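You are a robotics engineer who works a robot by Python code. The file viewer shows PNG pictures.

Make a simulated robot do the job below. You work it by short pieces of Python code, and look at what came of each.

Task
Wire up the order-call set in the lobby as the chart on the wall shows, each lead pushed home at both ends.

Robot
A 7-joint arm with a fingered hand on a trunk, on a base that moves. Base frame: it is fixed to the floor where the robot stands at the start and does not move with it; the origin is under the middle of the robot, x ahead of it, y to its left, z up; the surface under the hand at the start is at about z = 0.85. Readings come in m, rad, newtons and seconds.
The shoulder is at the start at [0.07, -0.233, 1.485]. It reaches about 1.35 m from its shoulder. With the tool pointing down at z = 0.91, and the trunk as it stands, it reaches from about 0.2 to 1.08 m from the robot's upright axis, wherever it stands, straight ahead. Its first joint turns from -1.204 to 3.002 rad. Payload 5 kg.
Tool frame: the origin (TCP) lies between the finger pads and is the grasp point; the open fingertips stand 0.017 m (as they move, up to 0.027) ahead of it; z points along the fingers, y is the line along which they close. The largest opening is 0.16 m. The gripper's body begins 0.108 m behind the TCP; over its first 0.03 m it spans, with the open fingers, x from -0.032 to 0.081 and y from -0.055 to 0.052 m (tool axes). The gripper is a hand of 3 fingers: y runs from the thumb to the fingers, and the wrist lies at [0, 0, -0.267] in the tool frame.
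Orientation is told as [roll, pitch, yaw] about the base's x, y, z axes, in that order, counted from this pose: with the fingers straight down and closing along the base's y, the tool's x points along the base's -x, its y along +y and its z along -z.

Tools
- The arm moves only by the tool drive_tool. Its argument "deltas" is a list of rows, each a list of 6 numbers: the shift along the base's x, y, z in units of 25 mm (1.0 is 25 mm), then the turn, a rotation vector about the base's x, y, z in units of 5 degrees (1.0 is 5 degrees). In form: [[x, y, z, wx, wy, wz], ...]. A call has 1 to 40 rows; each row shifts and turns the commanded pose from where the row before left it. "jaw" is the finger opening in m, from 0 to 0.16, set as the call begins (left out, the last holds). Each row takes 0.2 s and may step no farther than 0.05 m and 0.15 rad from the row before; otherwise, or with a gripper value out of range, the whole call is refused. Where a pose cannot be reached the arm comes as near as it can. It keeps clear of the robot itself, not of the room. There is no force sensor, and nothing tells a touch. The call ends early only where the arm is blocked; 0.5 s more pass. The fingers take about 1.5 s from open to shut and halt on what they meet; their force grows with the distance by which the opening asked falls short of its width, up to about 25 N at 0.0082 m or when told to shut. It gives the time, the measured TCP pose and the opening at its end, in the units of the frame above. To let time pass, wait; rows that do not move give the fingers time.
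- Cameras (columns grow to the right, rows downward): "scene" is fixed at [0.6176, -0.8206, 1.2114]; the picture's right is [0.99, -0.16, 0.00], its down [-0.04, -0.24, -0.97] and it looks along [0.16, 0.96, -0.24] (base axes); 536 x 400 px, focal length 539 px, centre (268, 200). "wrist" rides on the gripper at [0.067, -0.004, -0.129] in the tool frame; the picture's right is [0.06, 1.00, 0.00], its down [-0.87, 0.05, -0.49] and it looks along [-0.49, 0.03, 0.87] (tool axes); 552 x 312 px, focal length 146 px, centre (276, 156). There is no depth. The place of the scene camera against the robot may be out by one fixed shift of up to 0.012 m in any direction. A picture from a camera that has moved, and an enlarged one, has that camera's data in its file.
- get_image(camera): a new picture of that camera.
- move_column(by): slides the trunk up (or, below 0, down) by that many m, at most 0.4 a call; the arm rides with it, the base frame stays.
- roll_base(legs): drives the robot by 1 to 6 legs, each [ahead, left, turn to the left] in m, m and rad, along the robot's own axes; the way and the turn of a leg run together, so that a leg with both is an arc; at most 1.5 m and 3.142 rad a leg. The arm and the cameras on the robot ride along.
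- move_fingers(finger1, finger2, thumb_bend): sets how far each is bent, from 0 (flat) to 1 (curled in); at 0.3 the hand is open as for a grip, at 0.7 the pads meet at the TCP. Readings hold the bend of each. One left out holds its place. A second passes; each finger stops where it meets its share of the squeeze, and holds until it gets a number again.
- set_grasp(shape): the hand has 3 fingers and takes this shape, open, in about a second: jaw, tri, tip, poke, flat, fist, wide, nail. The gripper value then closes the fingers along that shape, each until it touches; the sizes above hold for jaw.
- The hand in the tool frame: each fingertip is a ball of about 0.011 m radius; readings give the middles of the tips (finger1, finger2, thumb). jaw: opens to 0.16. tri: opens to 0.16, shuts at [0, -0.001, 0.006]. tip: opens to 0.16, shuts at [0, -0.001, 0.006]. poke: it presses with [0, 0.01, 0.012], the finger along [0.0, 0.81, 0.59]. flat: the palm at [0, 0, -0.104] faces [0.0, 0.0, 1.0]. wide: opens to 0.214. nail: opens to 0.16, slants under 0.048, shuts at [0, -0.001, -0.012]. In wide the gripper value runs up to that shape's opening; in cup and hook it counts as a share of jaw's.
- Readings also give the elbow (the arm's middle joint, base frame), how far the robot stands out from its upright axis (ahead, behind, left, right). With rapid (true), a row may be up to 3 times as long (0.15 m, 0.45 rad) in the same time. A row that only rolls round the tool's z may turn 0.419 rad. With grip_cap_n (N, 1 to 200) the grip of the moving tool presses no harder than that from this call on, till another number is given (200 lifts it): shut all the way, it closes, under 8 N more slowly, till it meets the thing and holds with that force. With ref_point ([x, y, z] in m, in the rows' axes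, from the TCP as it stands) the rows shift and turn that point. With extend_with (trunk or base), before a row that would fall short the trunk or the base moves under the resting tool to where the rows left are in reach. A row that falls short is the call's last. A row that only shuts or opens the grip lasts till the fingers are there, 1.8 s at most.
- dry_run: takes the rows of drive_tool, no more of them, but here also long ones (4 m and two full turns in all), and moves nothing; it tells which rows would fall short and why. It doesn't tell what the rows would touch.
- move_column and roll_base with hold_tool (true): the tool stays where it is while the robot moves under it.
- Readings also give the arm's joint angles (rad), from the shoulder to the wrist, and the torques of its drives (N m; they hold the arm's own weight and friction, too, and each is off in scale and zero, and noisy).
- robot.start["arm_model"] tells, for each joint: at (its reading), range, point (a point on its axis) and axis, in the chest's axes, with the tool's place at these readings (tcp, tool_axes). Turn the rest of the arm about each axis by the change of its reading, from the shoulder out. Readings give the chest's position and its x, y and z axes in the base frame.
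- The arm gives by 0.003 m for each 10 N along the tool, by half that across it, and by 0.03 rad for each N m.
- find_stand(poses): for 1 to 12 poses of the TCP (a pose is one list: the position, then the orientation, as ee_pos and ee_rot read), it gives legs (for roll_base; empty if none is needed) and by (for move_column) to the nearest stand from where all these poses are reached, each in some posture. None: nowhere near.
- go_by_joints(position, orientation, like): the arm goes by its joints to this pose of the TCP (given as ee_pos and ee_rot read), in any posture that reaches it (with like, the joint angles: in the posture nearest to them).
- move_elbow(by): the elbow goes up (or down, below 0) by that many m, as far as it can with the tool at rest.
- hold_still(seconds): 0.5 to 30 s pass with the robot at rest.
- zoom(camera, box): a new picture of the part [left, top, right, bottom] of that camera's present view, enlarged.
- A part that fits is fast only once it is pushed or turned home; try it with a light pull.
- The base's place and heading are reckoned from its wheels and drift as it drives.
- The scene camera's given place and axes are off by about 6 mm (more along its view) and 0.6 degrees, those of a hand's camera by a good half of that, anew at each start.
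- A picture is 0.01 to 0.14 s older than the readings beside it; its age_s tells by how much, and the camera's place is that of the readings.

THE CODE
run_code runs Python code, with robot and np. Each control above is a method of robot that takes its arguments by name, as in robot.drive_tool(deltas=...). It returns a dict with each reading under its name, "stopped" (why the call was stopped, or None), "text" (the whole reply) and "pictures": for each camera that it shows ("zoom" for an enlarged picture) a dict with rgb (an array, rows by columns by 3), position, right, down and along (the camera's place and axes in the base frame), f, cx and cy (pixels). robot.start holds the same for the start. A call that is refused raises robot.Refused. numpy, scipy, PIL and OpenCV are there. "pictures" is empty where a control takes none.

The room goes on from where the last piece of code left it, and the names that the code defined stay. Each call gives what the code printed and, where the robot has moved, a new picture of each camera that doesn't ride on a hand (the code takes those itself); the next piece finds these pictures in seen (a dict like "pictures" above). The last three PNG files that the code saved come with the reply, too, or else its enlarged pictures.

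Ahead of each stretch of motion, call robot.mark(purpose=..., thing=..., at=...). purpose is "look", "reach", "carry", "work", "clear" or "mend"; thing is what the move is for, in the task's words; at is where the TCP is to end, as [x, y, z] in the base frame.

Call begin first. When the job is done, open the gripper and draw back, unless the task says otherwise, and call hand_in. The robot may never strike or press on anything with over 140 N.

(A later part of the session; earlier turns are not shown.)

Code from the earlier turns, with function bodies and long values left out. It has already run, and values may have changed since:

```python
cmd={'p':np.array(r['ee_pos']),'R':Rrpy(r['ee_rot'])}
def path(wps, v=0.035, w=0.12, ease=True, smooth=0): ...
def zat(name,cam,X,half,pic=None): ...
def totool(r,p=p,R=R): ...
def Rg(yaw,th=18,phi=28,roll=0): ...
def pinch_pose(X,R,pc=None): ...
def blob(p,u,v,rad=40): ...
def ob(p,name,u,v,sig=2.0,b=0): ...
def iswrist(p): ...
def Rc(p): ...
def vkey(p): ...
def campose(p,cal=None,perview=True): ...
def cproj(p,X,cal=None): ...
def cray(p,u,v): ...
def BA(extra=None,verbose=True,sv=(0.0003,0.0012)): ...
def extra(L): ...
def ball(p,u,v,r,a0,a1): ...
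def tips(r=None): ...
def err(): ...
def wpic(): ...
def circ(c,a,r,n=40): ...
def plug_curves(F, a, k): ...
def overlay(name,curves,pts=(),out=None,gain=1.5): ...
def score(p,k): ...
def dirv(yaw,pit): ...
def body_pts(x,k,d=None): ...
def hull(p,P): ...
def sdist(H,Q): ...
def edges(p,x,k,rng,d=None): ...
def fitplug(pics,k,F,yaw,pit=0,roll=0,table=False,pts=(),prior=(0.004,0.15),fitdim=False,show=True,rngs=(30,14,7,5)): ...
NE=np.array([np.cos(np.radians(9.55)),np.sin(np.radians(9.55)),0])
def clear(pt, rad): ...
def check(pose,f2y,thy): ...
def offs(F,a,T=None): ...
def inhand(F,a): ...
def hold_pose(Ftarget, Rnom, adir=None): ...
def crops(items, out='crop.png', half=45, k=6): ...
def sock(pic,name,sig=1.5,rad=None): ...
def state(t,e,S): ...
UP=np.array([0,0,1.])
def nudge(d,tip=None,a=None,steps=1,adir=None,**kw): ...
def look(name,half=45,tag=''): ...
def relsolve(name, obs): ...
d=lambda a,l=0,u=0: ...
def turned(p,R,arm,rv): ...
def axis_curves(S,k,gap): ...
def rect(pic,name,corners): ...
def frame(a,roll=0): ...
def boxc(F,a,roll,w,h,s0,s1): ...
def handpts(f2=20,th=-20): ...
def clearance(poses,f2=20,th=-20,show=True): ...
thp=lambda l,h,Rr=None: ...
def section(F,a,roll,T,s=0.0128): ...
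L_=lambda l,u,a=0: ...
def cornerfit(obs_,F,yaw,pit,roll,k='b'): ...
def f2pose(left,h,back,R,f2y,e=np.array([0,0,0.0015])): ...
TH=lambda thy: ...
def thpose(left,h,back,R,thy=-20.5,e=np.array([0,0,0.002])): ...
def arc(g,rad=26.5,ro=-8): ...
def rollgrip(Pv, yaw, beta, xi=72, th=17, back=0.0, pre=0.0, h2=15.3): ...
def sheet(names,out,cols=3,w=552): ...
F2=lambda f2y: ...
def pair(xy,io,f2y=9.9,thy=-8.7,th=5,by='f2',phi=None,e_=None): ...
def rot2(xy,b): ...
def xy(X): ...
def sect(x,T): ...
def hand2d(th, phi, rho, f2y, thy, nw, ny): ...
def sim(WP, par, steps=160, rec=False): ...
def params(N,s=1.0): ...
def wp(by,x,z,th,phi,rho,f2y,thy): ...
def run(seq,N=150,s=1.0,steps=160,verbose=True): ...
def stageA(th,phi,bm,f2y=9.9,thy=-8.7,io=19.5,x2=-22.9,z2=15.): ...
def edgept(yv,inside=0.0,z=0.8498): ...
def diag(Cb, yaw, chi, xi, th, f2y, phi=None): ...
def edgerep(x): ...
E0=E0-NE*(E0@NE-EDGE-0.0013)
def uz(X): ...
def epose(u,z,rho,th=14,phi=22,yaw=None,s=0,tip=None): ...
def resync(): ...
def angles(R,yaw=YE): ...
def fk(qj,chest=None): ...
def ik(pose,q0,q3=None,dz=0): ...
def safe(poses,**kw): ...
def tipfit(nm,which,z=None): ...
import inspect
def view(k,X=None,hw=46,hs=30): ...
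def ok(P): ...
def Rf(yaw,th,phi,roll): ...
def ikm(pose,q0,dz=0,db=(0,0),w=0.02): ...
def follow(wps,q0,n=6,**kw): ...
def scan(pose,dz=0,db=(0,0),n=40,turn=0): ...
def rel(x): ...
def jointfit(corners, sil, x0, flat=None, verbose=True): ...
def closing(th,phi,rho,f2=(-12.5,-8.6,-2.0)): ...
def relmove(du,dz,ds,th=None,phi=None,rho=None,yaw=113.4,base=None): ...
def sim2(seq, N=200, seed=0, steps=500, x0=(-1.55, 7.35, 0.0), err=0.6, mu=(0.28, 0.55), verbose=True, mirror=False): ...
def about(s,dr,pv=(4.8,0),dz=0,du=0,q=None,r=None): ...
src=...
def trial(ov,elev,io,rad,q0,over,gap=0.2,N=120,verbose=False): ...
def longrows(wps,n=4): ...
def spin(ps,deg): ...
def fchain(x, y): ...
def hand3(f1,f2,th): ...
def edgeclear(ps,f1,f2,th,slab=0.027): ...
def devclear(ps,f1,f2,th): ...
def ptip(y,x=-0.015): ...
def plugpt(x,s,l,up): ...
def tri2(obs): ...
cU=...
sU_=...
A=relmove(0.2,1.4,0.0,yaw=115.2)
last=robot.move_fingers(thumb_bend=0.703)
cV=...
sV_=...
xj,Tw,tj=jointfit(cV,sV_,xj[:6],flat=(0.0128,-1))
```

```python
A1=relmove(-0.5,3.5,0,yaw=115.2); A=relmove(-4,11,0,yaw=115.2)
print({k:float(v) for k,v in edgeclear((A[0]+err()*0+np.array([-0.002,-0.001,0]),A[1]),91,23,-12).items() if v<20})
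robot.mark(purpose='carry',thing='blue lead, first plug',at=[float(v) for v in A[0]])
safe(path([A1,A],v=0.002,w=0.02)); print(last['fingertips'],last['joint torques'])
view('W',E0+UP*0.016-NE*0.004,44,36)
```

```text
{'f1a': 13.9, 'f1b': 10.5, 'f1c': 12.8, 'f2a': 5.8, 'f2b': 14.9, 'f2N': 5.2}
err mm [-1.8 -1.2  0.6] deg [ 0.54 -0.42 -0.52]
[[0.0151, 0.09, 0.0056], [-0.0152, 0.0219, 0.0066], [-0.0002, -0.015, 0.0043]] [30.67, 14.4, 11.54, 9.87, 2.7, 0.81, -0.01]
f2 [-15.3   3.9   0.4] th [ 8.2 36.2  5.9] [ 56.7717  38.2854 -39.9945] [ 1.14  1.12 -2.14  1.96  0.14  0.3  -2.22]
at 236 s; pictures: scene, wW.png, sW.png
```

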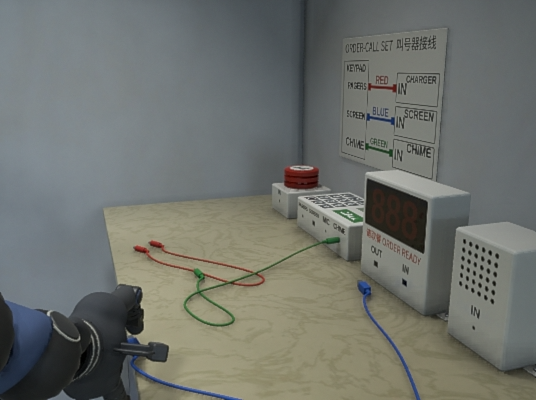

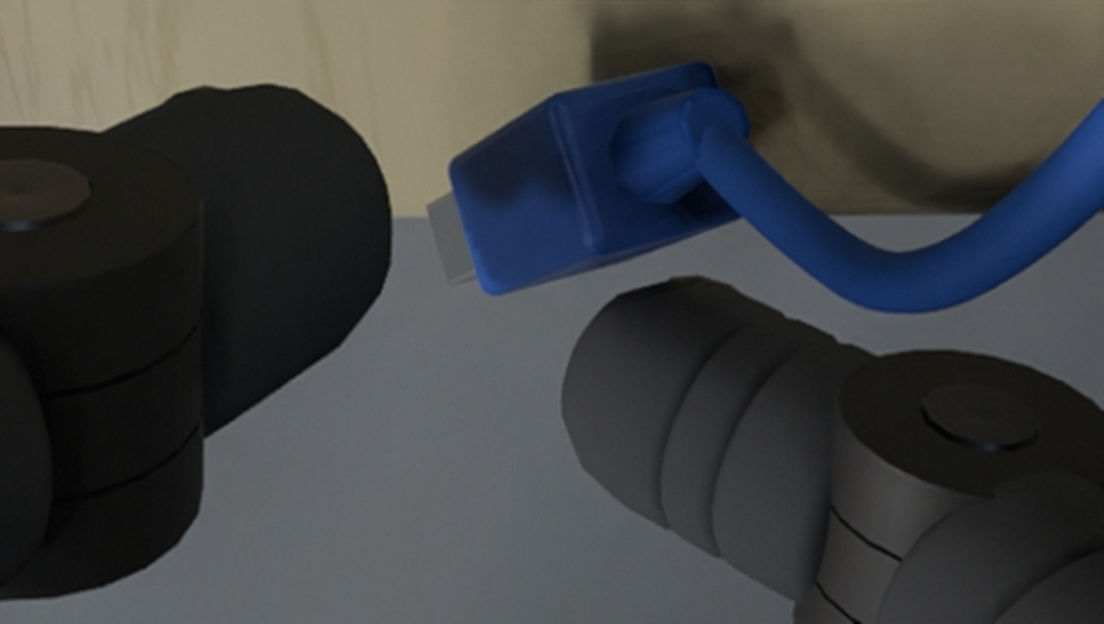

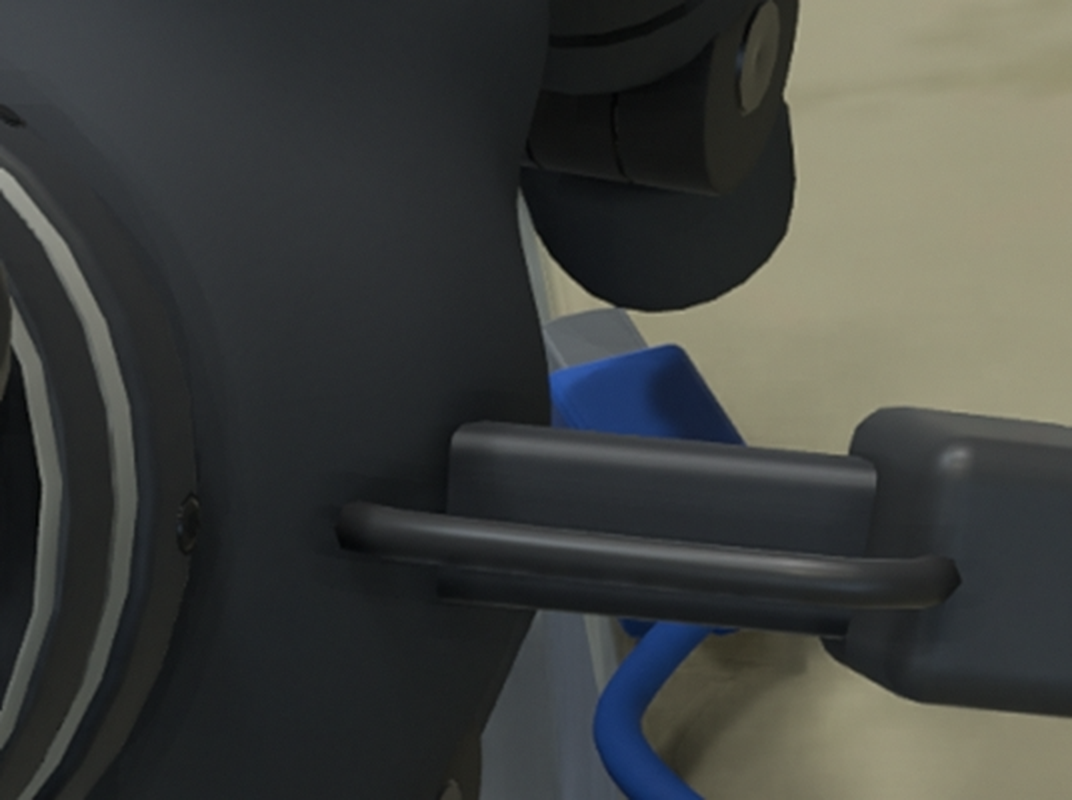

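```python
print(last['bend'],last['finger_gap']); 
last=robot.hold_still(seconds=1.0); print(last['bend'],last['fingertips'],last['finger_gap']); print(last['text'][:200])
view('X',E0+UP*0.010-NE*0.000,50,36)
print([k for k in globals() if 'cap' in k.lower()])
```

```text
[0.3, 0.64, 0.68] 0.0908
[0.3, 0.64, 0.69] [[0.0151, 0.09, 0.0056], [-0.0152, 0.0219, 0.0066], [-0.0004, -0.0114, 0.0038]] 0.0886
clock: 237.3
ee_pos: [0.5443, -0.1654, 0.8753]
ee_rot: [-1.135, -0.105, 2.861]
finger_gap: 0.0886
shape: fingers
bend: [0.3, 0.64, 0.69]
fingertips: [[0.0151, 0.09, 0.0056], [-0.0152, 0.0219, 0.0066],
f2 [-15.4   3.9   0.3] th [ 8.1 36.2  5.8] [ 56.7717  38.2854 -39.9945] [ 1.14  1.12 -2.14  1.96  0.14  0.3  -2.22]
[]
at 237 s; pictures: scene, wX.png, sX.png
```

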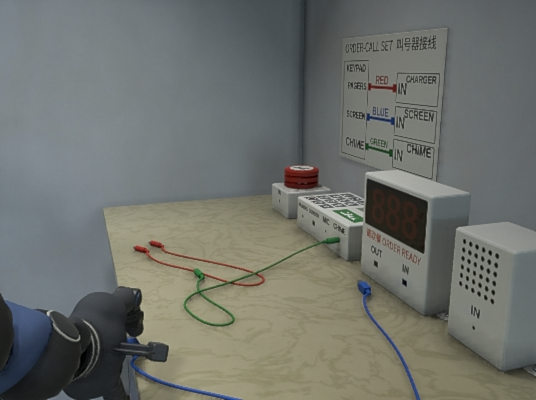

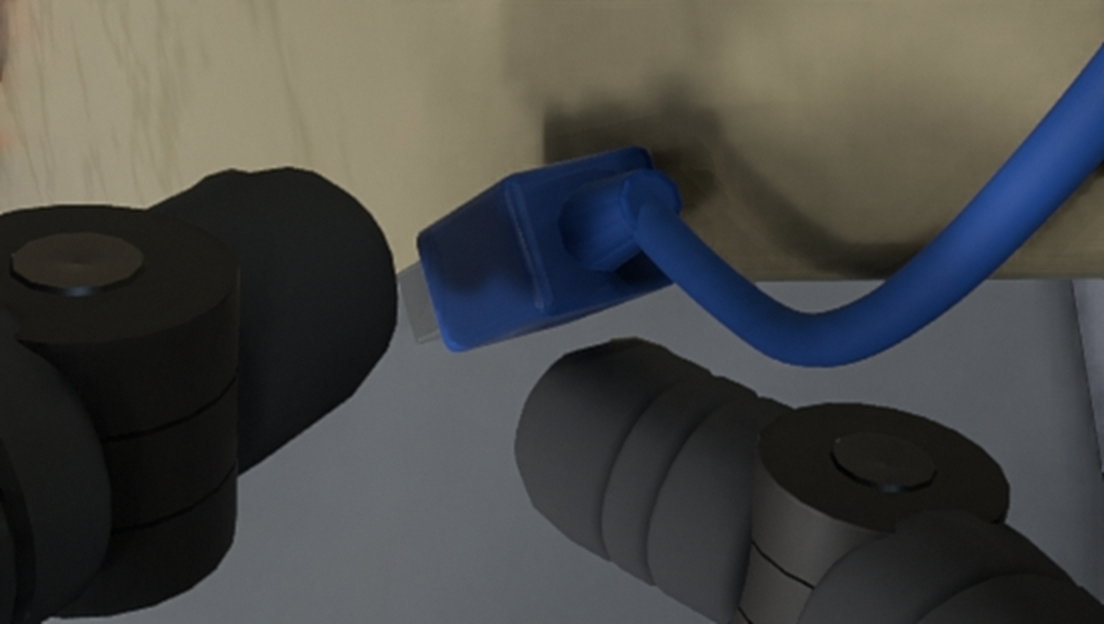

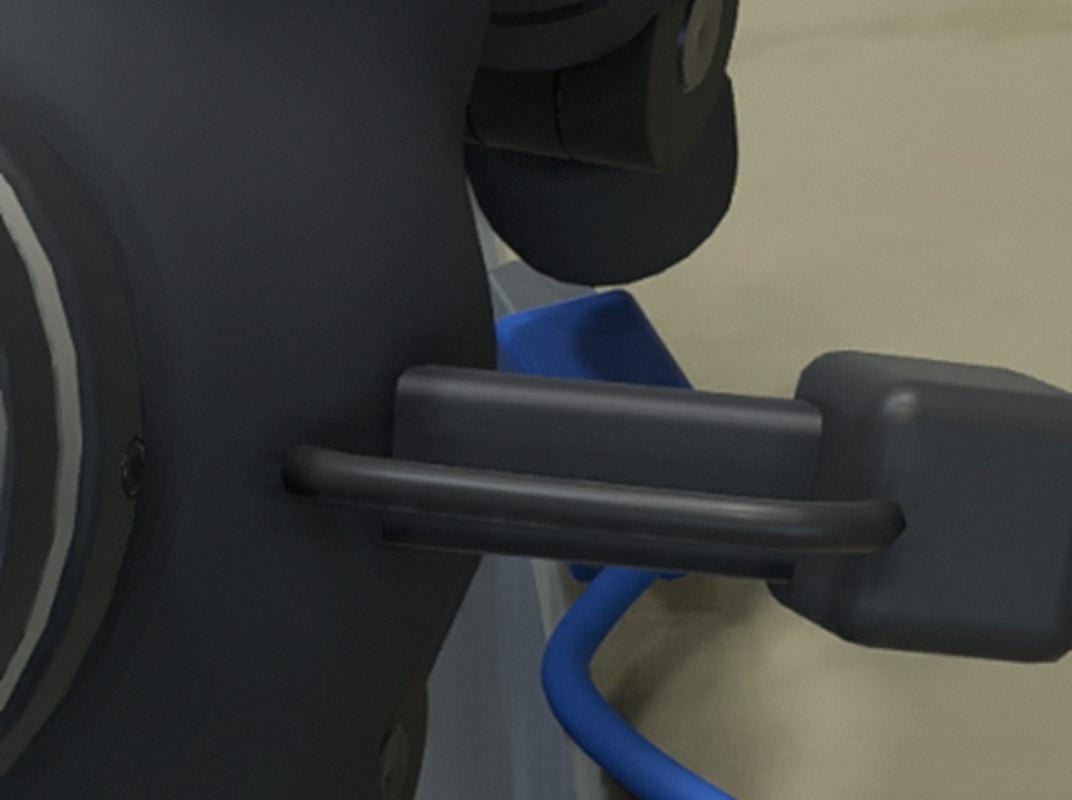

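```python
import linecache,re
fn=inspect.getsourcefile(jointfit) or jointfit.__code__.co_filename; print(fn)
pre=re.sub(r'\d+.*$','',fn)
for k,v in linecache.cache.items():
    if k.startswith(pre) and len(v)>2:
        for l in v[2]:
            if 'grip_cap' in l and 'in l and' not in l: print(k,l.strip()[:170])
cX=[('wX',0,-1,1,417,237),('wX',0,1,1,451,351),('wX',0.0255,-1,1,507,179),('wX',0.0255,1,1,541,309),('wX',0.0255,-1,-1,645,148),('sX',0,-1,1,624,290),('sX',0,1,1,497,326),('sX',0.0255,1,-1,578,580)]
sX_=[('sX',2,u,v) for u,v in[(490,218),(535,268),(597,286),(657,273),(708,233),(736,172)]]+[('wX',2,u,v) for u,v in[(293,167),(346,192),(381,235),(398,290),(390,340)]]+[('wX',1,u,v) for u,v in[(625,338),(565,353),(527,393),(515,447),(530,503)]]
xj,Tw,tj=jointfit(cX,sX_,xj[:6],flat=(0.0128,-1))
```

```text
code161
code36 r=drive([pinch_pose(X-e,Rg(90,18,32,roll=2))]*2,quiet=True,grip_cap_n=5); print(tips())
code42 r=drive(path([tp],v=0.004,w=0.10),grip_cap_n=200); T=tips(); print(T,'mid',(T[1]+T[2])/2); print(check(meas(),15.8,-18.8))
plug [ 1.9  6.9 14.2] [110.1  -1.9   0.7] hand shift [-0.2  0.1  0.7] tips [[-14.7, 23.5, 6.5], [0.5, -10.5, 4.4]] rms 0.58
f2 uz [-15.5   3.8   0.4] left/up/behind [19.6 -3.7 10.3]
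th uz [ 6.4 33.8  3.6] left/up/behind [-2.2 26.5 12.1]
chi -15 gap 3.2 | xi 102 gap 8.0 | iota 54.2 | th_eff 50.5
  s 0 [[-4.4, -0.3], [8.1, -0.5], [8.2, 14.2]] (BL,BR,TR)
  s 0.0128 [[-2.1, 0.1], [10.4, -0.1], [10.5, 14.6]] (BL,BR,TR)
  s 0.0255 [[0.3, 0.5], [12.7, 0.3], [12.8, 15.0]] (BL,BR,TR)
at 237 s; pictures: none, as the robot has not moved
```

```python
src4=src.replace("def sim3(","def sim4(").replace("zt=-0.42*np.maximum(0,q-q0)","zt=0.265*(q-5.4)-0.3*np.maximum(0,q-q0)").replace("f=s[:2]-Y*rr*0.93; t=f-Y*d+Zz*zt","f=s[:2]-Y*rr*0.93-Zz*0.265*rr; t=f-Y*d+Zz*(zt+0.265*rr)").replace("0.65*rr","0.43*rr").replace("0.6*np.minimum(q,q0)+1.3*","0.4*np.minimum(q,q0)+0.85*").replace("rad[i]-ds,11,","rad[i]-ds,6,").replace("g.uniform(0.2,0.5,N)","muf*g.uniform(0.45,0.95,N)")
exec(src4)
def thumb_at(T,rho,q,r=0):
    rr=np.radians(rho); Y=np.array([-np.cos(rr),np.sin(rr)]); Zz=np.array([-np.sin(rr),-np.cos(rr)]); d=np.sqrt(14.8**2+(44.2-q-r)**2)
    f=np.array(T)+Y*d-Zz*(0.265*(q-5.4)+0.265*r); return [*(f+Y*r*0.93+Zz*0.265*r),rho,q,r]
for rho,drag,r_ in((-58,5.5,7),(-61,5.5,7),(-61,5.5,10),(-64,5.5,8),(-61,4,8)):
    print('rho',rho,'drag',drag,'f2 closes',r_)
    a=thumb_at((11,28),rho,0); b=thumb_at((11,24.6),rho,0); c=thumb_at((11-drag-0.6,24.6),rho,0); d_=[*c[:3],0,r_]; f_=[*c[:3],13-r_+2,r_]
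    sim4([a,b,c,d_,f_,[f_[0]-0.5,f_[1]+4,rho,f_[3],r_],[f_[0]-2,f_[1]+10,rho,f_[3],r_]],q0=30,N=100,x0=(4.25,7.35,0),steps=200,mu=(0.22,0.5),err=0.5)
```

```text
rho -58 drag 5.5 f2 closes 7
1 tip [0, 0, 1, 1, 1] iota [59, 60, 60, 61, 62] chi [54, 56, 56, 57, 58] Nf 0.0 Nt 3.6 Nc 3.6 held 0.00 good 0.00 f2 [-12.4 -15. ] th [11.2 25.6]
2 tip [-2, -1, -1, 0, 0] iota [57, 58, 59, 60, 61] chi [40, 42, 44, 46, 50] Nf 0.0 Nt 4.2 Nc 4.2 held 0.00 good 0.00 f2 [-18.3 -15. ] th [ 5.4 25.5]
3 tip [-2, -1, 0, 0, 0] iota [55, 56, 57, 58, 59] chi [27, 30, 32, 34, 39] Nf 0.0 Nt 4.1 Nc 4.2 held 0.00 good 0.00 f2 [-16.5  -8.4] th [ 5.2 25.6]
4 tip [-5, -4, -3, -3, -2] iota [48, 50, 51, 52, 53] chi [12, 14, 17, 19, 23] Nf 0.0 Nt 19.5 Nc 19.5 held 0.10 good 0.07 f2 [-15.9  -5.3] th [ 4.  22.7]
5 tip [-9, -5, -3, -3, -2] iota [45, 49, 51, 52, 53] chi [-3, 4, 8, 10, 13] Nf 0.0 Nt 11.1 Nc 11.0 held 0.15 good 0.06 f2 [-16.8  -3. ] th [ 3.  24.3]
6 tip [-12, -9, -6, -4, -2] iota [42, 45, 47, 49, 51] chi [-21, -17, -14, -10, -6] Nf 0.0 Nt 0.0 Nc 0.1 held 0.03 good 0.01 f2 [-18.7   0.9] th [ 0.9 27.3]
rho -61 drag 5.5 f2 closes 7
1 tip [0, 0, 1, 1, 1] iota [62, 63, 63, 64, 65] chi [62, 63, 64, 65, 65] Nf 0.0 Nt 3.6 Nc 3.7 held 0.00 good 0.00 f2 [-10.3 -16.2] th [11.2 25.6]
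2 tip [-2, -1, -1, 0, 0] iota [60, 61, 62, 63, 64] chi [46, 49, 51, 53, 58] Nf 0.0 Nt 4.2 Nc 4.3 held 0.00 good 0.00 f2 [-16.2 -16.2] th [ 5.4 25.5]
3 tip [-2, -1, 0, 0, 0] iota [58, 59, 60, 61, 62] chi [34, 37, 40, 42, 49] Nf 0.0 Nt 4.1 Nc 4.2 held 0.00 good 0.00 f2 [-14.7  -9.4] th [ 5.2 25.6]
4 tip [-5, -3, -3, -2, -1] iota [52, 54, 55, 56, 56] chi [20, 22, 25, 28, 41] Nf 0.0 Nt 19.9 Nc 19.6 held 0.17 good 0.16 f2 [-14.2  -6.4] th [ 4.4 22.6]
5 tip [-7, -4, -3, -2, 4] iota [51, 53, 54, 55, 60] chi [8, 12, 15, 19, 47] Nf 0.0 Nt 11.7 Nc 10.8 held 0.32 good 0.32 f2 [-15.   -4.2] th [ 3.5 24.2]
6 tip [-10, -8, -5, -3, 20] iota [47, 49, 52, 53, 75] chi [-14, -11, -7, -3, 63] Nf 0.0 Nt 0.0 Nc 0.1 held 0.07 good 0.07 f2 [-16.9  -0.2] th [ 1.3 27.2]
rho -61 drag 5.5 f2 closes 10
1 tip [0, 0, 1, 1, 1] iota [62, 63, 63, 64, 65] chi [62, 63, 64, 65, 65] Nf 0.0 Nt 3.6 Nc 3.7 held 0.00 good 0.00 f2 [-10.3 -16.2] th [11.2 25.6]
2 tip [-2, -1, -1, 0, 0] iota [60, 61, 62, 63, 64] chi [46, 49, 51, 53, 58] Nf 0.0 Nt 4.2 Nc 4.3 held 0.00 good 0.00 f2 [-16.2 -16.2] th [ 5.4 25.5]
3 tip [-2, -1, 0, 0, 1] iota [57, 58, 59, 60, 61] chi [25, 29, 31, 34, 44] Nf 0.0 Nt 4.1 Nc 4.0 held 0.06 good 0.06 f2 [-14.1  -6.7] th [ 5.2 25.6]
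4 tip [-3, -2, -2, -1, 1] iota [53, 55, 55, 56, 58] chi [16, 18, 21, 24, 41] Nf 0.0 Nt 13.9 Nc 13.1 held 0.40 good 0.40 f2 [-13.8  -4.8] th [ 4.7 23.7]
5 tip [-6, -4, -2, -1, 10] iota [51, 53, 55, 56, 66] chi [2, 6, 9, 12, 54] Nf 0.1 Nt 5.7 Nc 5.0 held 0.32 good 0.32 f2 [-14.6  -2.5] th [ 3.7 25.4]
6 tip [-7, -5, -2, -1, 19] iota [50, 52, 54, 55, 75] chi [-22, -19, -16, -13, 62] Nf 0.0 Nt 0.0 Nc 0.1 held 0.06 good 0.06 f2 [-16.3   2.6] th [ 1.9 30. ]
rho -64 drag 5.5 f2 closes 8
1 tip [0, 0, 1, 1, 1] iota [65, 66, 66, 67, 68] chi [70, 71, 72, 72, 73] Nf 0.0 Nt 3.6 Nc 3.7 held 0.00 good 0.00 f2 [ -8.1 -17.2] th [11.2 25.6]
2 tip [-2, -1, -1, 0, 0] iota [63, 64, 65, 66, 66] chi [53, 55, 57, 60, 65] Nf 0.0 Nt 4.3 Nc 4.3 held 0.00 good 0.00 f2 [-14.  -17.2] th [ 5.4 25.5]
3 tip [-2, -1, 0, 0, 1] iota [60, 62, 63, 63, 64] chi [40, 42, 45, 49, 57] Nf 0.0 Nt 4.1 Nc 4.0 held 0.03 good 0.03 f2 [-12.7  -9.5] th [ 5.2 25.6]
4 tip [-4, -2, -2, -1, 1] iota [56, 58, 58, 59, 61] chi [27, 29, 34, 40, 57] Nf 0.5 Nt 18.5 Nc 17.2 held 0.48 good 0.48 f2 [-12.3  -7. ] th [ 4.8 22.9]
5 tip [-6, -3, -2, -1, 8] iota [54, 56, 58, 59, 67] chi [14, 18, 22, 27, 63] Nf 1.7 Nt 10.4 Nc 8.2 held 0.65 good 0.65 f2 [-13.2  -4.8] th [ 3.9 24.4]
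6 tip [-8, -6, -3, -2, 21] iota [52, 54, 56, 58, 80] chi [-11, -7, -4, 0, 77] Nf 0.0 Nt 0.0 Nc 0.1 held 0.12 good 0.12 f2 [-14.9  -0.3] th [ 1.9 28.1]
rho -61 drag 4 f2 closes 8
1 tip [0, 0, 1, 1, 1] iota [62, 63, 63, 64, 65] chi [62, 63, 64, 65, 65] Nf 0.0 Nt 3.6 Nc 3.7 held 0.00 good 0.00 f2 [-10.3 -16.2] th [11.2 25.6]
2 tip [-1, -1, 0, 0, 0] iota [61, 62, 62, 63, 64] chi [50, 53, 55, 57, 61] Nf 0.0 Nt 4.2 Nc 4.3 held 0.00 good 0.00 f2 [-14.7 -16.2] th [ 6.9 25.5]
3 tip [-1, 0, 0, 0, 1] iota [58, 59, 60, 61, 62] chi [37, 39, 42, 47, 51] Nf 0.0 Nt 4.1 Nc 4.0 held 0.03 good 0.03 f2 [-13.   -8.5] th [ 6.7 25.5]
4 tip [-3, -2, -1, 0, 3] iota [54, 56, 56, 58, 59] chi [23, 26, 32, 42, 53] Nf 2.0 Nt 18.9 Nc 16.5 held 0.63 good 0.63 f2 [-12.6  -6.2] th [ 6.1 22.8]
5 tip [-4, -2, -1, 0, 11] iota [54, 54, 56, 57, 66] chi [12, 15, 19, 26, 62] Nf 2.2 Nt 10.5 Nc 7.9 held 0.72 good 0.72 f2 [-13.6  -4. ] th [ 5.1 24.4]
6 tip [-5, -3, -1, 0, 24] iota [51, 54, 55, 57, 79] chi [-12, -9, -6, -1, 75] Nf 0.0 Nt 0.0 Nc 0.1 held 0.19 good 0.19 f2 [-15.3   0.7] th [ 3.  28.2]
at 237 s; pictures: none, as the robot has not moved
```

```python
def trial4(ov,elev,io,over,gap=0.3,N=80,mu=(0.18,0.35),verbose=False,lift=(-0.5,4),steps=220):
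    rad=(10.5,11.6); e_=np.radians(elev); f=np.array([-ov-(rad[0]+gap)*np.cos(e_),-(rad[0]+gap)*np.sin(e_)]); TR=np.array([12.7-ov,14.7])
    for q in np.arange(0,20,0.1):
        d=np.sqrt(14.8**2+(44.2-q)**2); r=np.radians(-io); t=f+d*np.array([np.cos(r),-np.sin(r)])+0.265*(q-5.4)*np.array([-np.sin(r),-np.cos(r)])
        if np.hypot(max(0,t[0]-TR[0]),t[1]-TR[1])<rad[1]: break
    Q=q+over; s=[*f,-io,max(0,q-2),0]
    g_,io_,m_=sim4([s,[*f,-io,Q,0],[f[0]+lift[0],f[1]+lift[1],-io,Q,0],[f[0]-2,f[1]+10,-io,Q,0]],q0=30,N=N,x0=(6.35-ov,7.35,0),steps=steps,verbose=verbose,mu=mu,err=0.4)
    return '%.2f(%s)'%(g_.mean(),int(np.median(io_[g_])) if g_.any() else '-')
print('as tried'); print(trial4(5.8,52,54.3,4.2,verbose=True,N=150))
for over in(2,4):
  for elev in(42,47,52,57): print(over,elev,[ (io,trial4(5.5,elev,io,over)) for io in(47,49,51,53,55)])
```

```text
as tried
1 tip [0, 1, 1, 1, 1] iota [52, 53, 54, 54, 55] chi [50, 51, 52, 54, 55] Nf 4.6 Nt 10.4 Nc 5.9 held 1.00 good 0.99 f2 [-12.4  -7.6] th [11.  23.2]
2 tip [3, 14, 16, 17, 19] iota [54, 67, 69, 70, 71] chi [55, 65, 68, 70, 73] Nf 1.9 Nt 2.5 Nc 0.7 held 0.84 good 0.84 f2 [-13.2  -4.6] th [10.  25.6]
3 tip [23, 28, 32, 35, 38] iota [76, 81, 85, 87, 91] chi [57, 68, 74, 79, 88] Nf 0.2 Nt 0.0 Nc 0.0 held 0.04 good 0.04 f2 [-14.5   1.5] th [ 8.3 31.3]
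0.04(54)
2 42 [(47, '0.11(46)'), (49, '0.10(48)'), (51, '0.00(-)'), (53, '0.00(-)'), (55, '0.00(-)')]
2 47 [(47, '0.31(46)'), (49, '0.35(48)'), (51, '0.11(49)'), (53, '0.00(-)'), (55, '0.00(-)')]
2 52 [(47, '0.23(43)'), (49, '0.59(48)'), (51, '0.30(49)'), (53, '0.04(49)'), (55, '0.00(-)')]
2 57 [(47, '0.21(42)'), (49, '0.60(45)'), (51, '0.68(50)'), (53, '0.17(51)'), (55, '0.01(52)')]
4 42 [(47, '0.33(47)'), (49, '0.41(49)'), (51, '0.09(50)'), (53, '0.00(-)'), (55, '0.00(-)')]
4 47 [(47, '0.10(47)'), (49, '0.53(49)'), (51, '0.33(51)'), (53, '0.01(51)'), (55, '0.00(-)')]
4 52 [(47, '0.01(43)'), (49, '0.23(48)'), (51, '0.51(51)'), (53, '0.16(53)'), (55, '0.00(-)')]
4 57 [(47, '0.00(-)'), (49, '0.03(48)'), (51, '0.36(51)'), (53, '0.41(53)'), (55, '0.09(51)')]
at 237 s; pictures: none, as the robot has not moved
```

```python
def trial5(ov,elev,io,plan,gap=0.3,N=80,mu=(0.18,0.45),verbose=False,steps=200):
    rad=(10.5,11.6); e_=np.radians(elev); f=np.array([-ov-(rad[0]+gap)*np.cos(e_),-(rad[0]+gap)*np.sin(e_)]); TR=np.array([12.7-ov,14.7])
    for q in np.arange(0,20,0.1):
        d=np.sqrt(14.8**2+(44.2-q)**2); r=np.radians(-io); t=f+d*np.array([np.cos(r),-np.sin(r)])+0.265*(q-5.4)*np.array([-np.sin(r),-np.cos(r)])
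        if np.hypot(max(0,t[0]-TR[0]),t[1]-TR[1])<rad[1]: break
    seq=[[*f,-io,max(0,q-2),0]]+[[f[0]+du,f[1]+dz,-io+dr,q+o,r_] for du,dz,dr,o,r_ in plan]
    g_,io_,m_=sim4(seq,q0=30,N=N,x0=(6.35-ov,7.35,0),steps=steps,verbose=verbose,mu=mu,err=0.4)
    return '%.2f(%s)'%(g_.mean(),int(np.median(io_[g_])) if g_.any() else '-')
plans={'staged':[(0,0,0,4,0),(0,3,0,4,0),(0,3,0,7.5,0),(-0.5,6,0,7.5,0),(-0.5,6,0,9,0),(-2,12,0,9,0)],
       'once':[(0,0,0,9,0),(0,4,0,9,0),(-2,12,0,9,0)],
       'two':[(0,0,0,4,0),(0,3,0,4,0),(0,3,0,9,0),(-2,12,0,9,0)]}
for nm,pl in plans.items():
  for elev in(45,51,57): print(nm,elev,[ (io,trial5(5.5,elev,io,pl)) for io in(50,53,56,59)])
```

```text
staged 45 [(50, '0.95(53)'), (53, '0.99(82)'), (56, '0.84(80)'), (59, '0.45(77)')]
staged 51 [(50, '0.68(52)'), (53, '1.00(84)'), (56, '1.00(84)'), (59, '0.88(81)')]
staged 57 [(50, '0.35(52)'), (53, '0.96(79)'), (56, '1.00(85)'), (59, '1.00(85)')]
once 45 [(50, '0.74(79)'), (53, '0.99(83)'), (56, '0.91(81)'), (59, '0.54(79)')]
once 51 [(50, '0.30(53)'), (53, '0.88(85)'), (56, '1.00(84)'), (59, '0.93(83)')]
once 57 [(50, '0.06(54)'), (53, '0.69(84)'), (56, '0.97(86)'), (59, '1.00(86)')]
two 45 [(50, '0.96(53)'), (53, '1.00(84)'), (56, '0.86(82)'), (59, '0.44(79)')]
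two 51 [(50, '0.69(52)'), (53, '1.00(86)'), (56, '1.00(85)'), (59, '0.95(83)')]
two 57 [(50, '0.34(52)'), (53, '0.96(75)'), (56, '1.00(87)'), (59, '1.00(86)')]
at 237 s; pictures: none, as the robot has not moved
```

```python
last=robot.move_fingers(thumb_bend=0.65,finger2=0.66); print(last['fingertips'])
FF=np.array([-0.0148,0.0205,0.0062]); TT=np.array([0,-0.0235,0.005]); e=np.array([-0.0025,-0.0012,0.0008])
print('check e',np.round((Tw[0]-cmd['p']-cmd['R']@np.array([-0.0148,0.0228,0.0062]))*1000,1))
Rn=Rg(113,45.5,22,-46); T0=plugpt(xj,12.3,-6.35-13*np.cos(np.radians(57)),7.35+13*np.sin(np.radians(57)))
A2=(T0-Rn@TT-e,Rn); print('thumb',uz(T0),'f2',uz(A2[0]+e+Rn@FF))
A1=(A2[0]+(UP*5-NE*2)/1000,Rg(114,45.5,22,-48)); A1=(T0+(UP*6-NE*3.5)/1000-A1[1]@TT-e,A1[1])
P=path([A1,A2],v=0.003,w=0.04); print(len(P),ok(P))
for q in P: print(uz(q[0]+e+q[1]@FF),uz(q[0]+e+q[1]@TT),{k:float(v) for k,v in edgeclear((q[0]+e,q[1]),91,20.5,-23.5).items() if v<9})
```

```text
[[0.0151, 0.09, 0.0056], [-0.0142, 0.0189, 0.0064], [-0.0004, -0.0218, 0.0049]]
check e [-1.9 -0.8  0.4]
thumb [17.3 25.6  4.6] f2 [-11.8  -9.7  -3.5]
9 OK
[-15.4   5.5   0.6] [ 9.7 43.7  8.7] {'f2a': 6.1, 'f2N': 4.8}
[-15.2   3.9  -0. ] [10.3 41.9  8.1] {'f2a': 5.5, 'f2N': 4.6}
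[-14.9   1.6  -1. ] [11.3 39.2  7.2] {'f2a': 4.7, 'f2N': 4.3}
[-14.5  -0.6  -2. ] [12.2 36.4  6.2] {'f2a': 4.3, 'f2N': 4.1}
[-14.2  -2.9  -2.9] [13.1 33.7  5.3] {'f2a': 3.9, 'f2N': 3.8}
[-13.7  -5.2  -3.7] [14.2 31.   4.6] {'f2a': 3.4, 'f2N': 3.4}
[-12.7  -7.4  -3.6] [15.8 28.3  4.6] {'f2a': 2.5, 'f2N': 2.5}
[-12.1  -8.9  -3.5] [16.8 26.5  4.6] {'f2a': 1.8, 'f2N': 1.9}
[-11.8  -9.7  -3.5] [17.3 25.6  4.6] {'f2a': 1.5, 'f2N': 1.6}
at 238 s; pictures: scene
```

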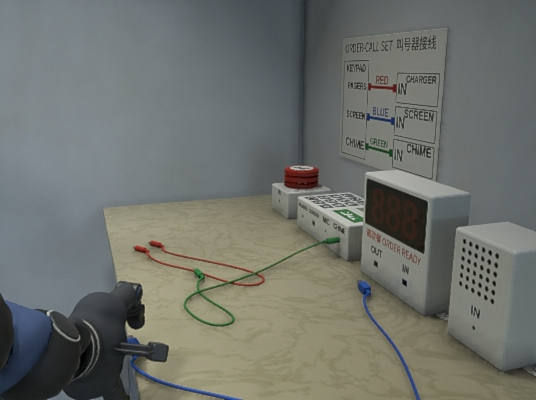

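```python
e=np.array([-0.0022,-0.001,0.0004])
Rn=Rg(113,45.5,22,-44); A2=(T0-Rn@TT-e,Rn); print('f2',uz(A2[0]+e+Rn@FF))
robot.mark(purpose='mend',thing='blue lead, first plug',at=[float(v) for v in A2[0]])
safe(path([A1,A2],v=0.003,w=0.04))
view('Y',E0+UP*0.008+NE*0.002,50,36)
```

```text
f2 [-12.9  -8.6  -3.8]
err mm [-1.2 -0.9  0.6] deg [ 0.63 -0.35 -0.55]
f2 [-11.8  -8.5  -3.5] th [18.3 26.   4.2] [ 53.9865  37.1549 -32.8918] [ 1.16  1.1  -2.13  1.95  0.05  0.26 -2.1 ]
at 240 s; pictures: scene, wY.png, sY.png
```

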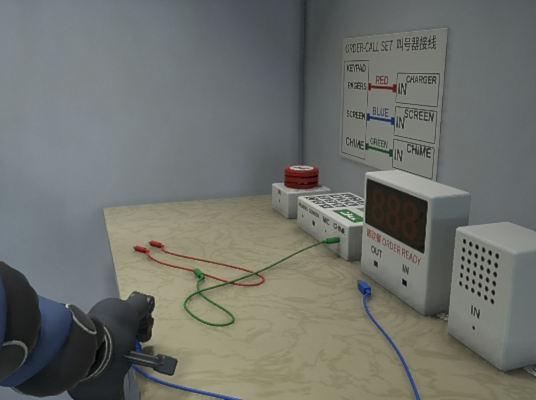

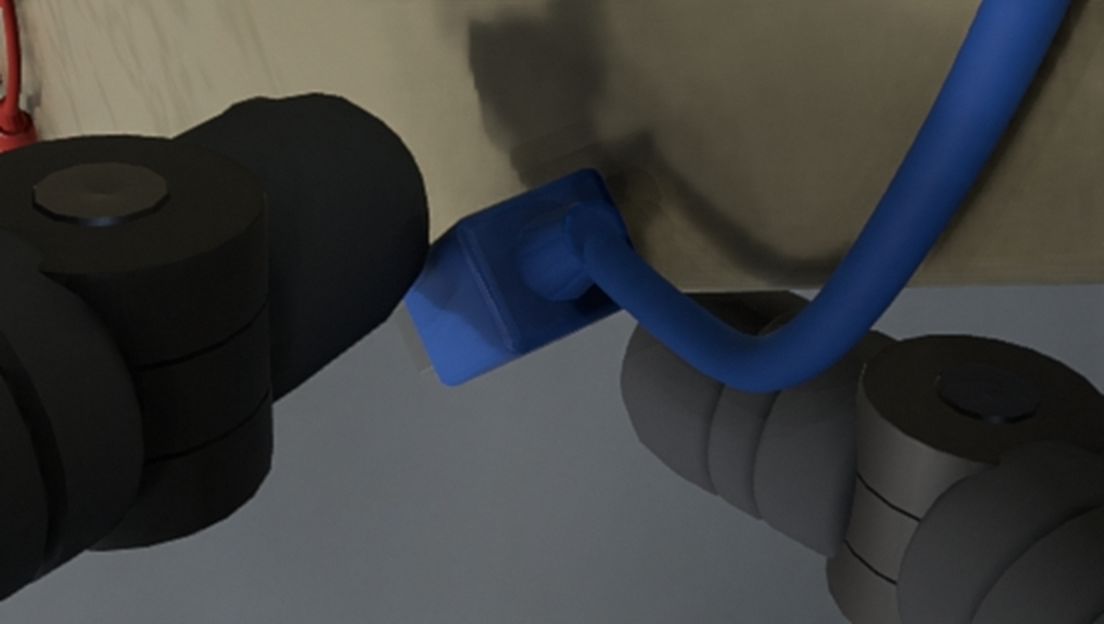

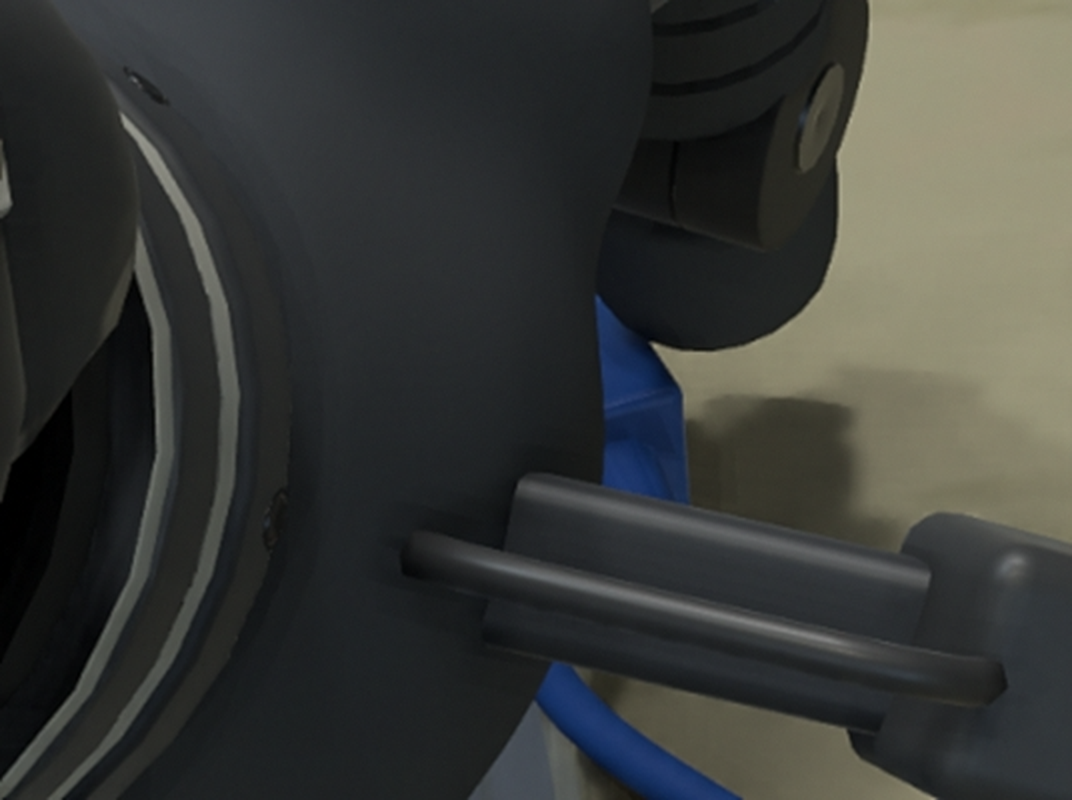

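```python
cY=[('wY',0,1,1,449,386),('wY',0.0255,-1,1,461,222),('wY',0.0255,1,1,514,354),('wY',0.0255,-1,-1,592,168),('wY',0,-1,1,400,284),('sY',0.0255,-1,1,681,387)]
sY_=[('sY',2,u,v) for u,v in[(600,296),(640,335),(700,351),(760,338),(808,300),(835,238)]]+[('wY',2,u,v) for u,v in[(322,94),(376,118),(411,161),(429,217),(422,268)]]+[('wY',1,u,v) for u,v in[(634,333),(621,385),(636,438),(680,478)]]
xj,Tw,tj=jointfit(cY,sY_,xj[:6],flat=(0.0128,-1))
```

```text
plug [ 1.2  7.2 14.6] [111.5  -0.6  -0.1] hand shift [-0.1 -0.3  0.3] tips [[-15.2, 19.9, 5.7], [-0.2, -20.8, 4.8]] rms 0.56
f2 uz [-12.2  -7.3  -3.8] left/up/behind [ 16.9 -14.6  15.1]
th uz [16.8 24.2  2.9] left/up/behind [-12.9  16.9  14.9]
chi 35 gap 2.3 | xi 56 gap -0.0 | iota 46.6 | th_eff 47.0
  s 0 [[-5.0, -0.2], [7.4, -0.2], [7.4, 14.5]] (BL,BR,TR)
  s 0.0128 [[-2.3, -0.1], [10.1, -0.0], [10.0, 14.7]] (BL,BR,TR)
  s 0.0255 [[0.3, 0.1], [12.7, 0.1], [12.7, 14.8]] (BL,BR,TR)
at 240 s; pictures: none, as the robot has not moved
```

```python
FF=np.array([-0.015,0.0197,0.006])
A1=relmove(-3.5,-0.7,0,yaw=113); A2=relmove(-3.0,-0.2,0.8,rho=-48,yaw=113); A3=relmove(-0.7,-1.9,3.0,th=45.5,phi=22,rho=-52,yaw=115)
P=path([A1],v=0.0009,w=0.02)
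robot.mark(purpose='mend',thing='blue lead, first plug',at=[float(v) for v in A1[0]])
safe(P)
robot.mark(purpose='reach',thing='blue lead, first plug',at=[float(v) for v in A3[0]])
safe(path([A2,A3],v=0.001,w=0.025))
view('Z',E0+UP*0.008,44,36)
```

```text
err mm [-2.1 -1.3 -0.5] deg [ 0.63 -0.35 -0.55]
err mm [-2.3 -0.9 -0.5] deg [ 0.33 -0.17 -0.56]
f2 [-13.5 -10.7  -0.2] th [11.6 26.9  7.2] [ 56.455   38.1896 -39.5916] [ 1.11  1.1  -2.13  1.93  0.15  0.31 -2.22]
at 244 s; pictures: scene, wZ.png, sZ.png
```

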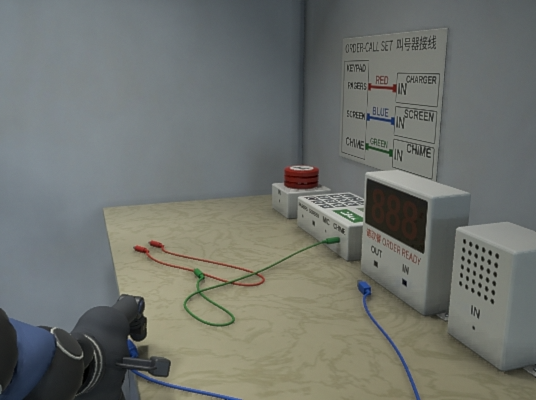

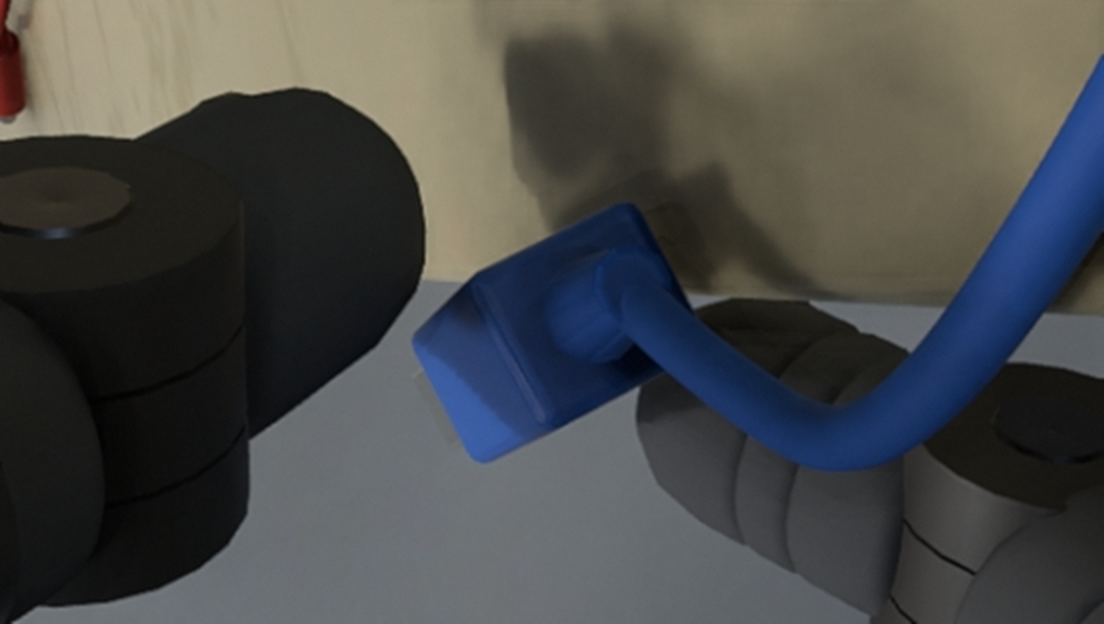

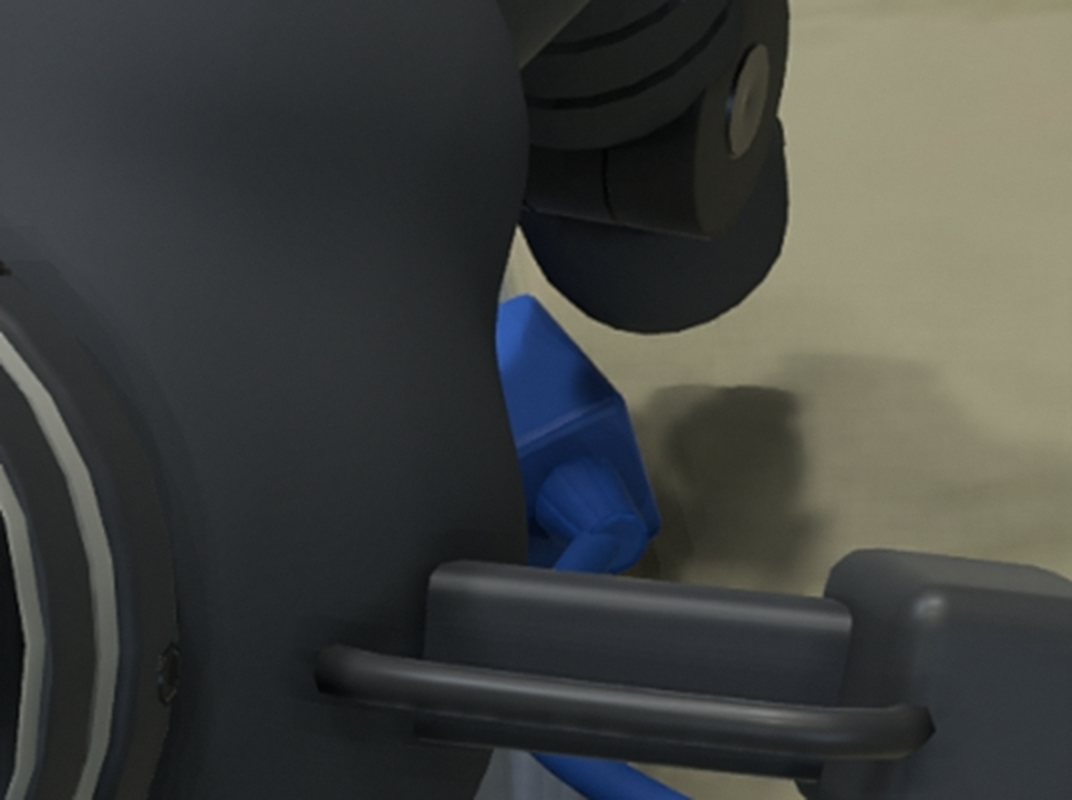

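```python
cZ=[('wZ',0,-1,1,413,342),('wZ',0,1,1,481,462),('wZ',0.0255,-1,1,474,279),('wZ',0.0255,1,1,546,423),('wZ',0.0255,-1,-1,629,203),('sZ',0,-1,1,528,295),('sZ',0.0255,-1,1,622,395),('sZ',0.0255,-1,-1,661,529)]
sZ_=[('sZ',2,u,v) for u,v in[(540,260),(585,312),(652,334),(712,320),(762,280),(788,217)]]+[('wZ',2,u,v) for u,v in[(308,88),(368,116),(408,164),(426,228),(418,289)]]+[('wZ',1,u,v) for u,v in[(637,410),(652,472),(700,520),(735,298)]]
xj,Tw,tj=jointfit(cZ,sZ_,xj[:6])
```

```text
plug [-5.4  5.9 12.5] [114.   -3.4 -10.6] hand shift [0.8 0.8 0.4] tips [[-15.6, 19.9, 5.5], [-0.6, -20.3, 4.9]] rms 0.62
f2 uz [-13.3 -10.2   0.2] left/up/behind [ 13.6 -14.5   9. ]
th uz [11.  24.5  6.9] left/up/behind [-17.6  15.   10.6]
chi 45 gap -0.4 | xi 34 gap 2.0 | iota 43.4 | th_eff 48.0
  s 0 [[-10.0, -2.4], [2.0, -0.1], [-0.8, 14.3]] (BL,BR,TR)
  s 0.0128 [[-6.9, -1.7], [5.2, 0.6], [2.4, 15.1]] (BL,BR,TR)
  s 0.0255 [[-3.7, -0.9], [8.4, 1.4], [5.5, 15.8]] (BL,BR,TR)
at 244 s; pictures: none, as the robot has not moved
```

```python
A=relmove(0.2,1.7,-2.6,rho=-54,yaw=115)
robot.mark(purpose='reach',thing='blue lead, first plug',at=[float(v) for v in A[0]])
safe(path([A],v=0.0007,w=0.02))
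view('a',E0+UP*0.008,44,36)
```

```text
err mm [-3.9 -1.5 -1.3] deg [ 0.45  0.01 -0.57]
f2 [-15.   -9.6  -3.1] th [ 8.8 28.8  3.9] [ 56.9375  37.3774 -42.053 ] [ 1.12  1.1  -2.15  1.92  0.19  0.32 -2.25]
at 246 s; pictures: scene, wa.png, sa.png
```

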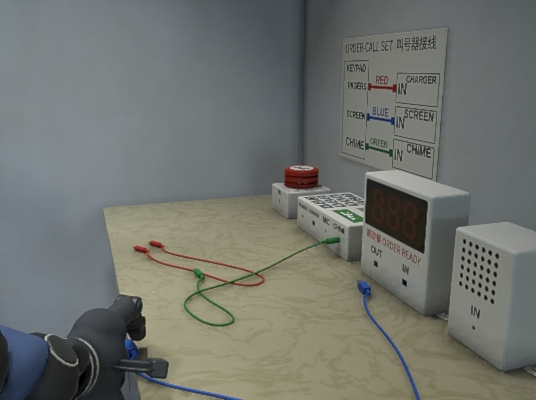

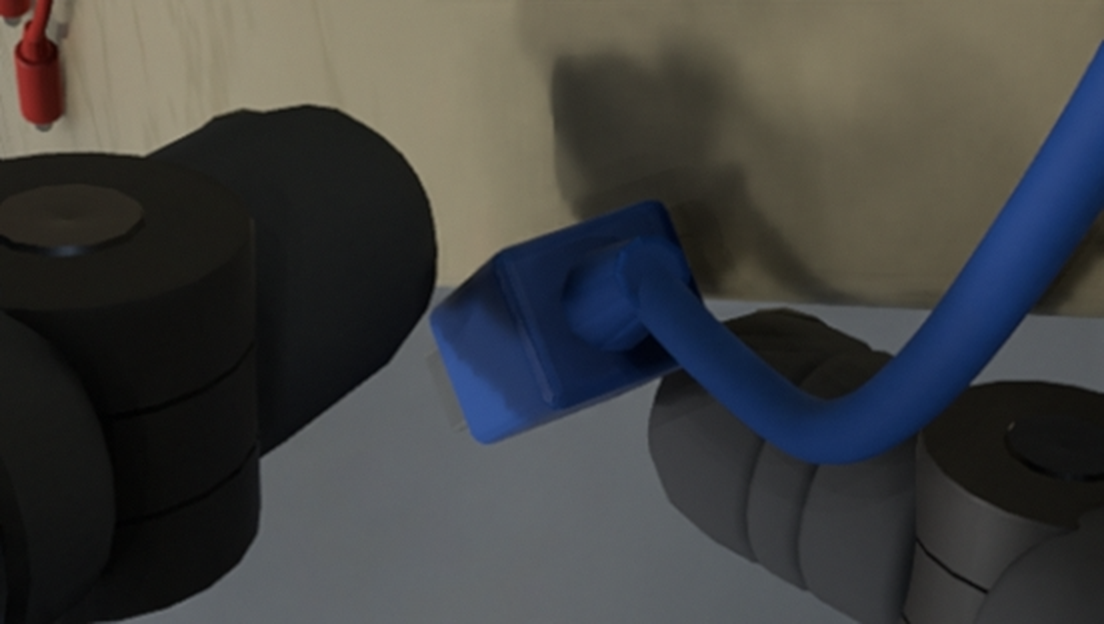

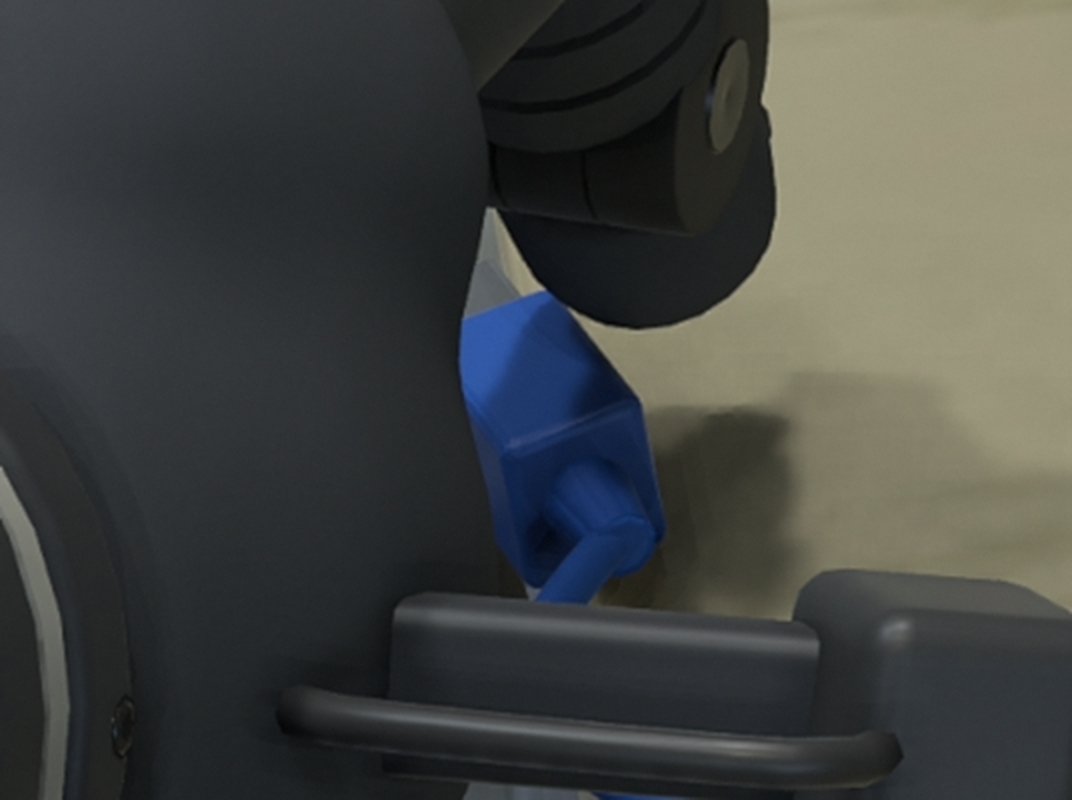

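```python
ca=[('wa',0,-1,1,430,318),('wa',0,1,1,483,444),('wa',0.0255,-1,1,497,255),('wa',0.0255,1,1,555,407),('wa',0.0255,-1,-1,659,201),('sa',0,-1,1,548,292),('sa',0.0255,-1,1,639,399),('sa',0.0255,-1,-1,665,534),('sa',0.0255,1,1,509,452),('sa',0.0255,1,-1,533,585)]
sa_=[('sa',2,u,v) for u,v in[(525,255),(571,307),(638,329),(698,315),(748,275),(775,212)]]+[('wa',2,u,v) for u,v in[(319,105),(379,133),(419,181),(437,245),(429,306)]]+[('wa',1,u,v) for u,v in[(662,380),(648,428),(663,490),(712,538),(780,309)]]
xj,Tw,tj=jointfit(ca,sa_,xj[:6]); print(last['joint torques'])
```

```text
plug [-4.1  5.9 13.4] [112.8  -2.2  -6.3] hand shift [1.1 1.9 1.6] tips [[-14.7, 20.7, 6.3], [0.3, -19.5, 5.4]] rms 0.67
f2 uz [-13.4  -9.2  -1.6] left/up/behind [ 14.2 -14.1  11.9]
th uz [ 9.7 26.5  4.4] left/up/behind [-13.5  18.8  12.7]
chi 41 gap -0.2 | xi 58 gap 1.9 | iota 49.9 | th_eff 48.3
  s 0 [[-9.4, -2.0], [2.9, -0.7], [1.2, 13.9]] (BL,BR,TR)
  s 0.0128 [[-6.5, -1.6], [5.8, -0.2], [4.1, 14.4]] (BL,BR,TR)
  s 0.0255 [[-3.5, -1.1], [8.7, 0.3], [7.0, 14.9]] (BL,BR,TR)
[31.24, 15.21, 11.04, 8.64, 2.77, 1.05, 0.13]
at 246 s; pictures: none, as the robot has not moved
```

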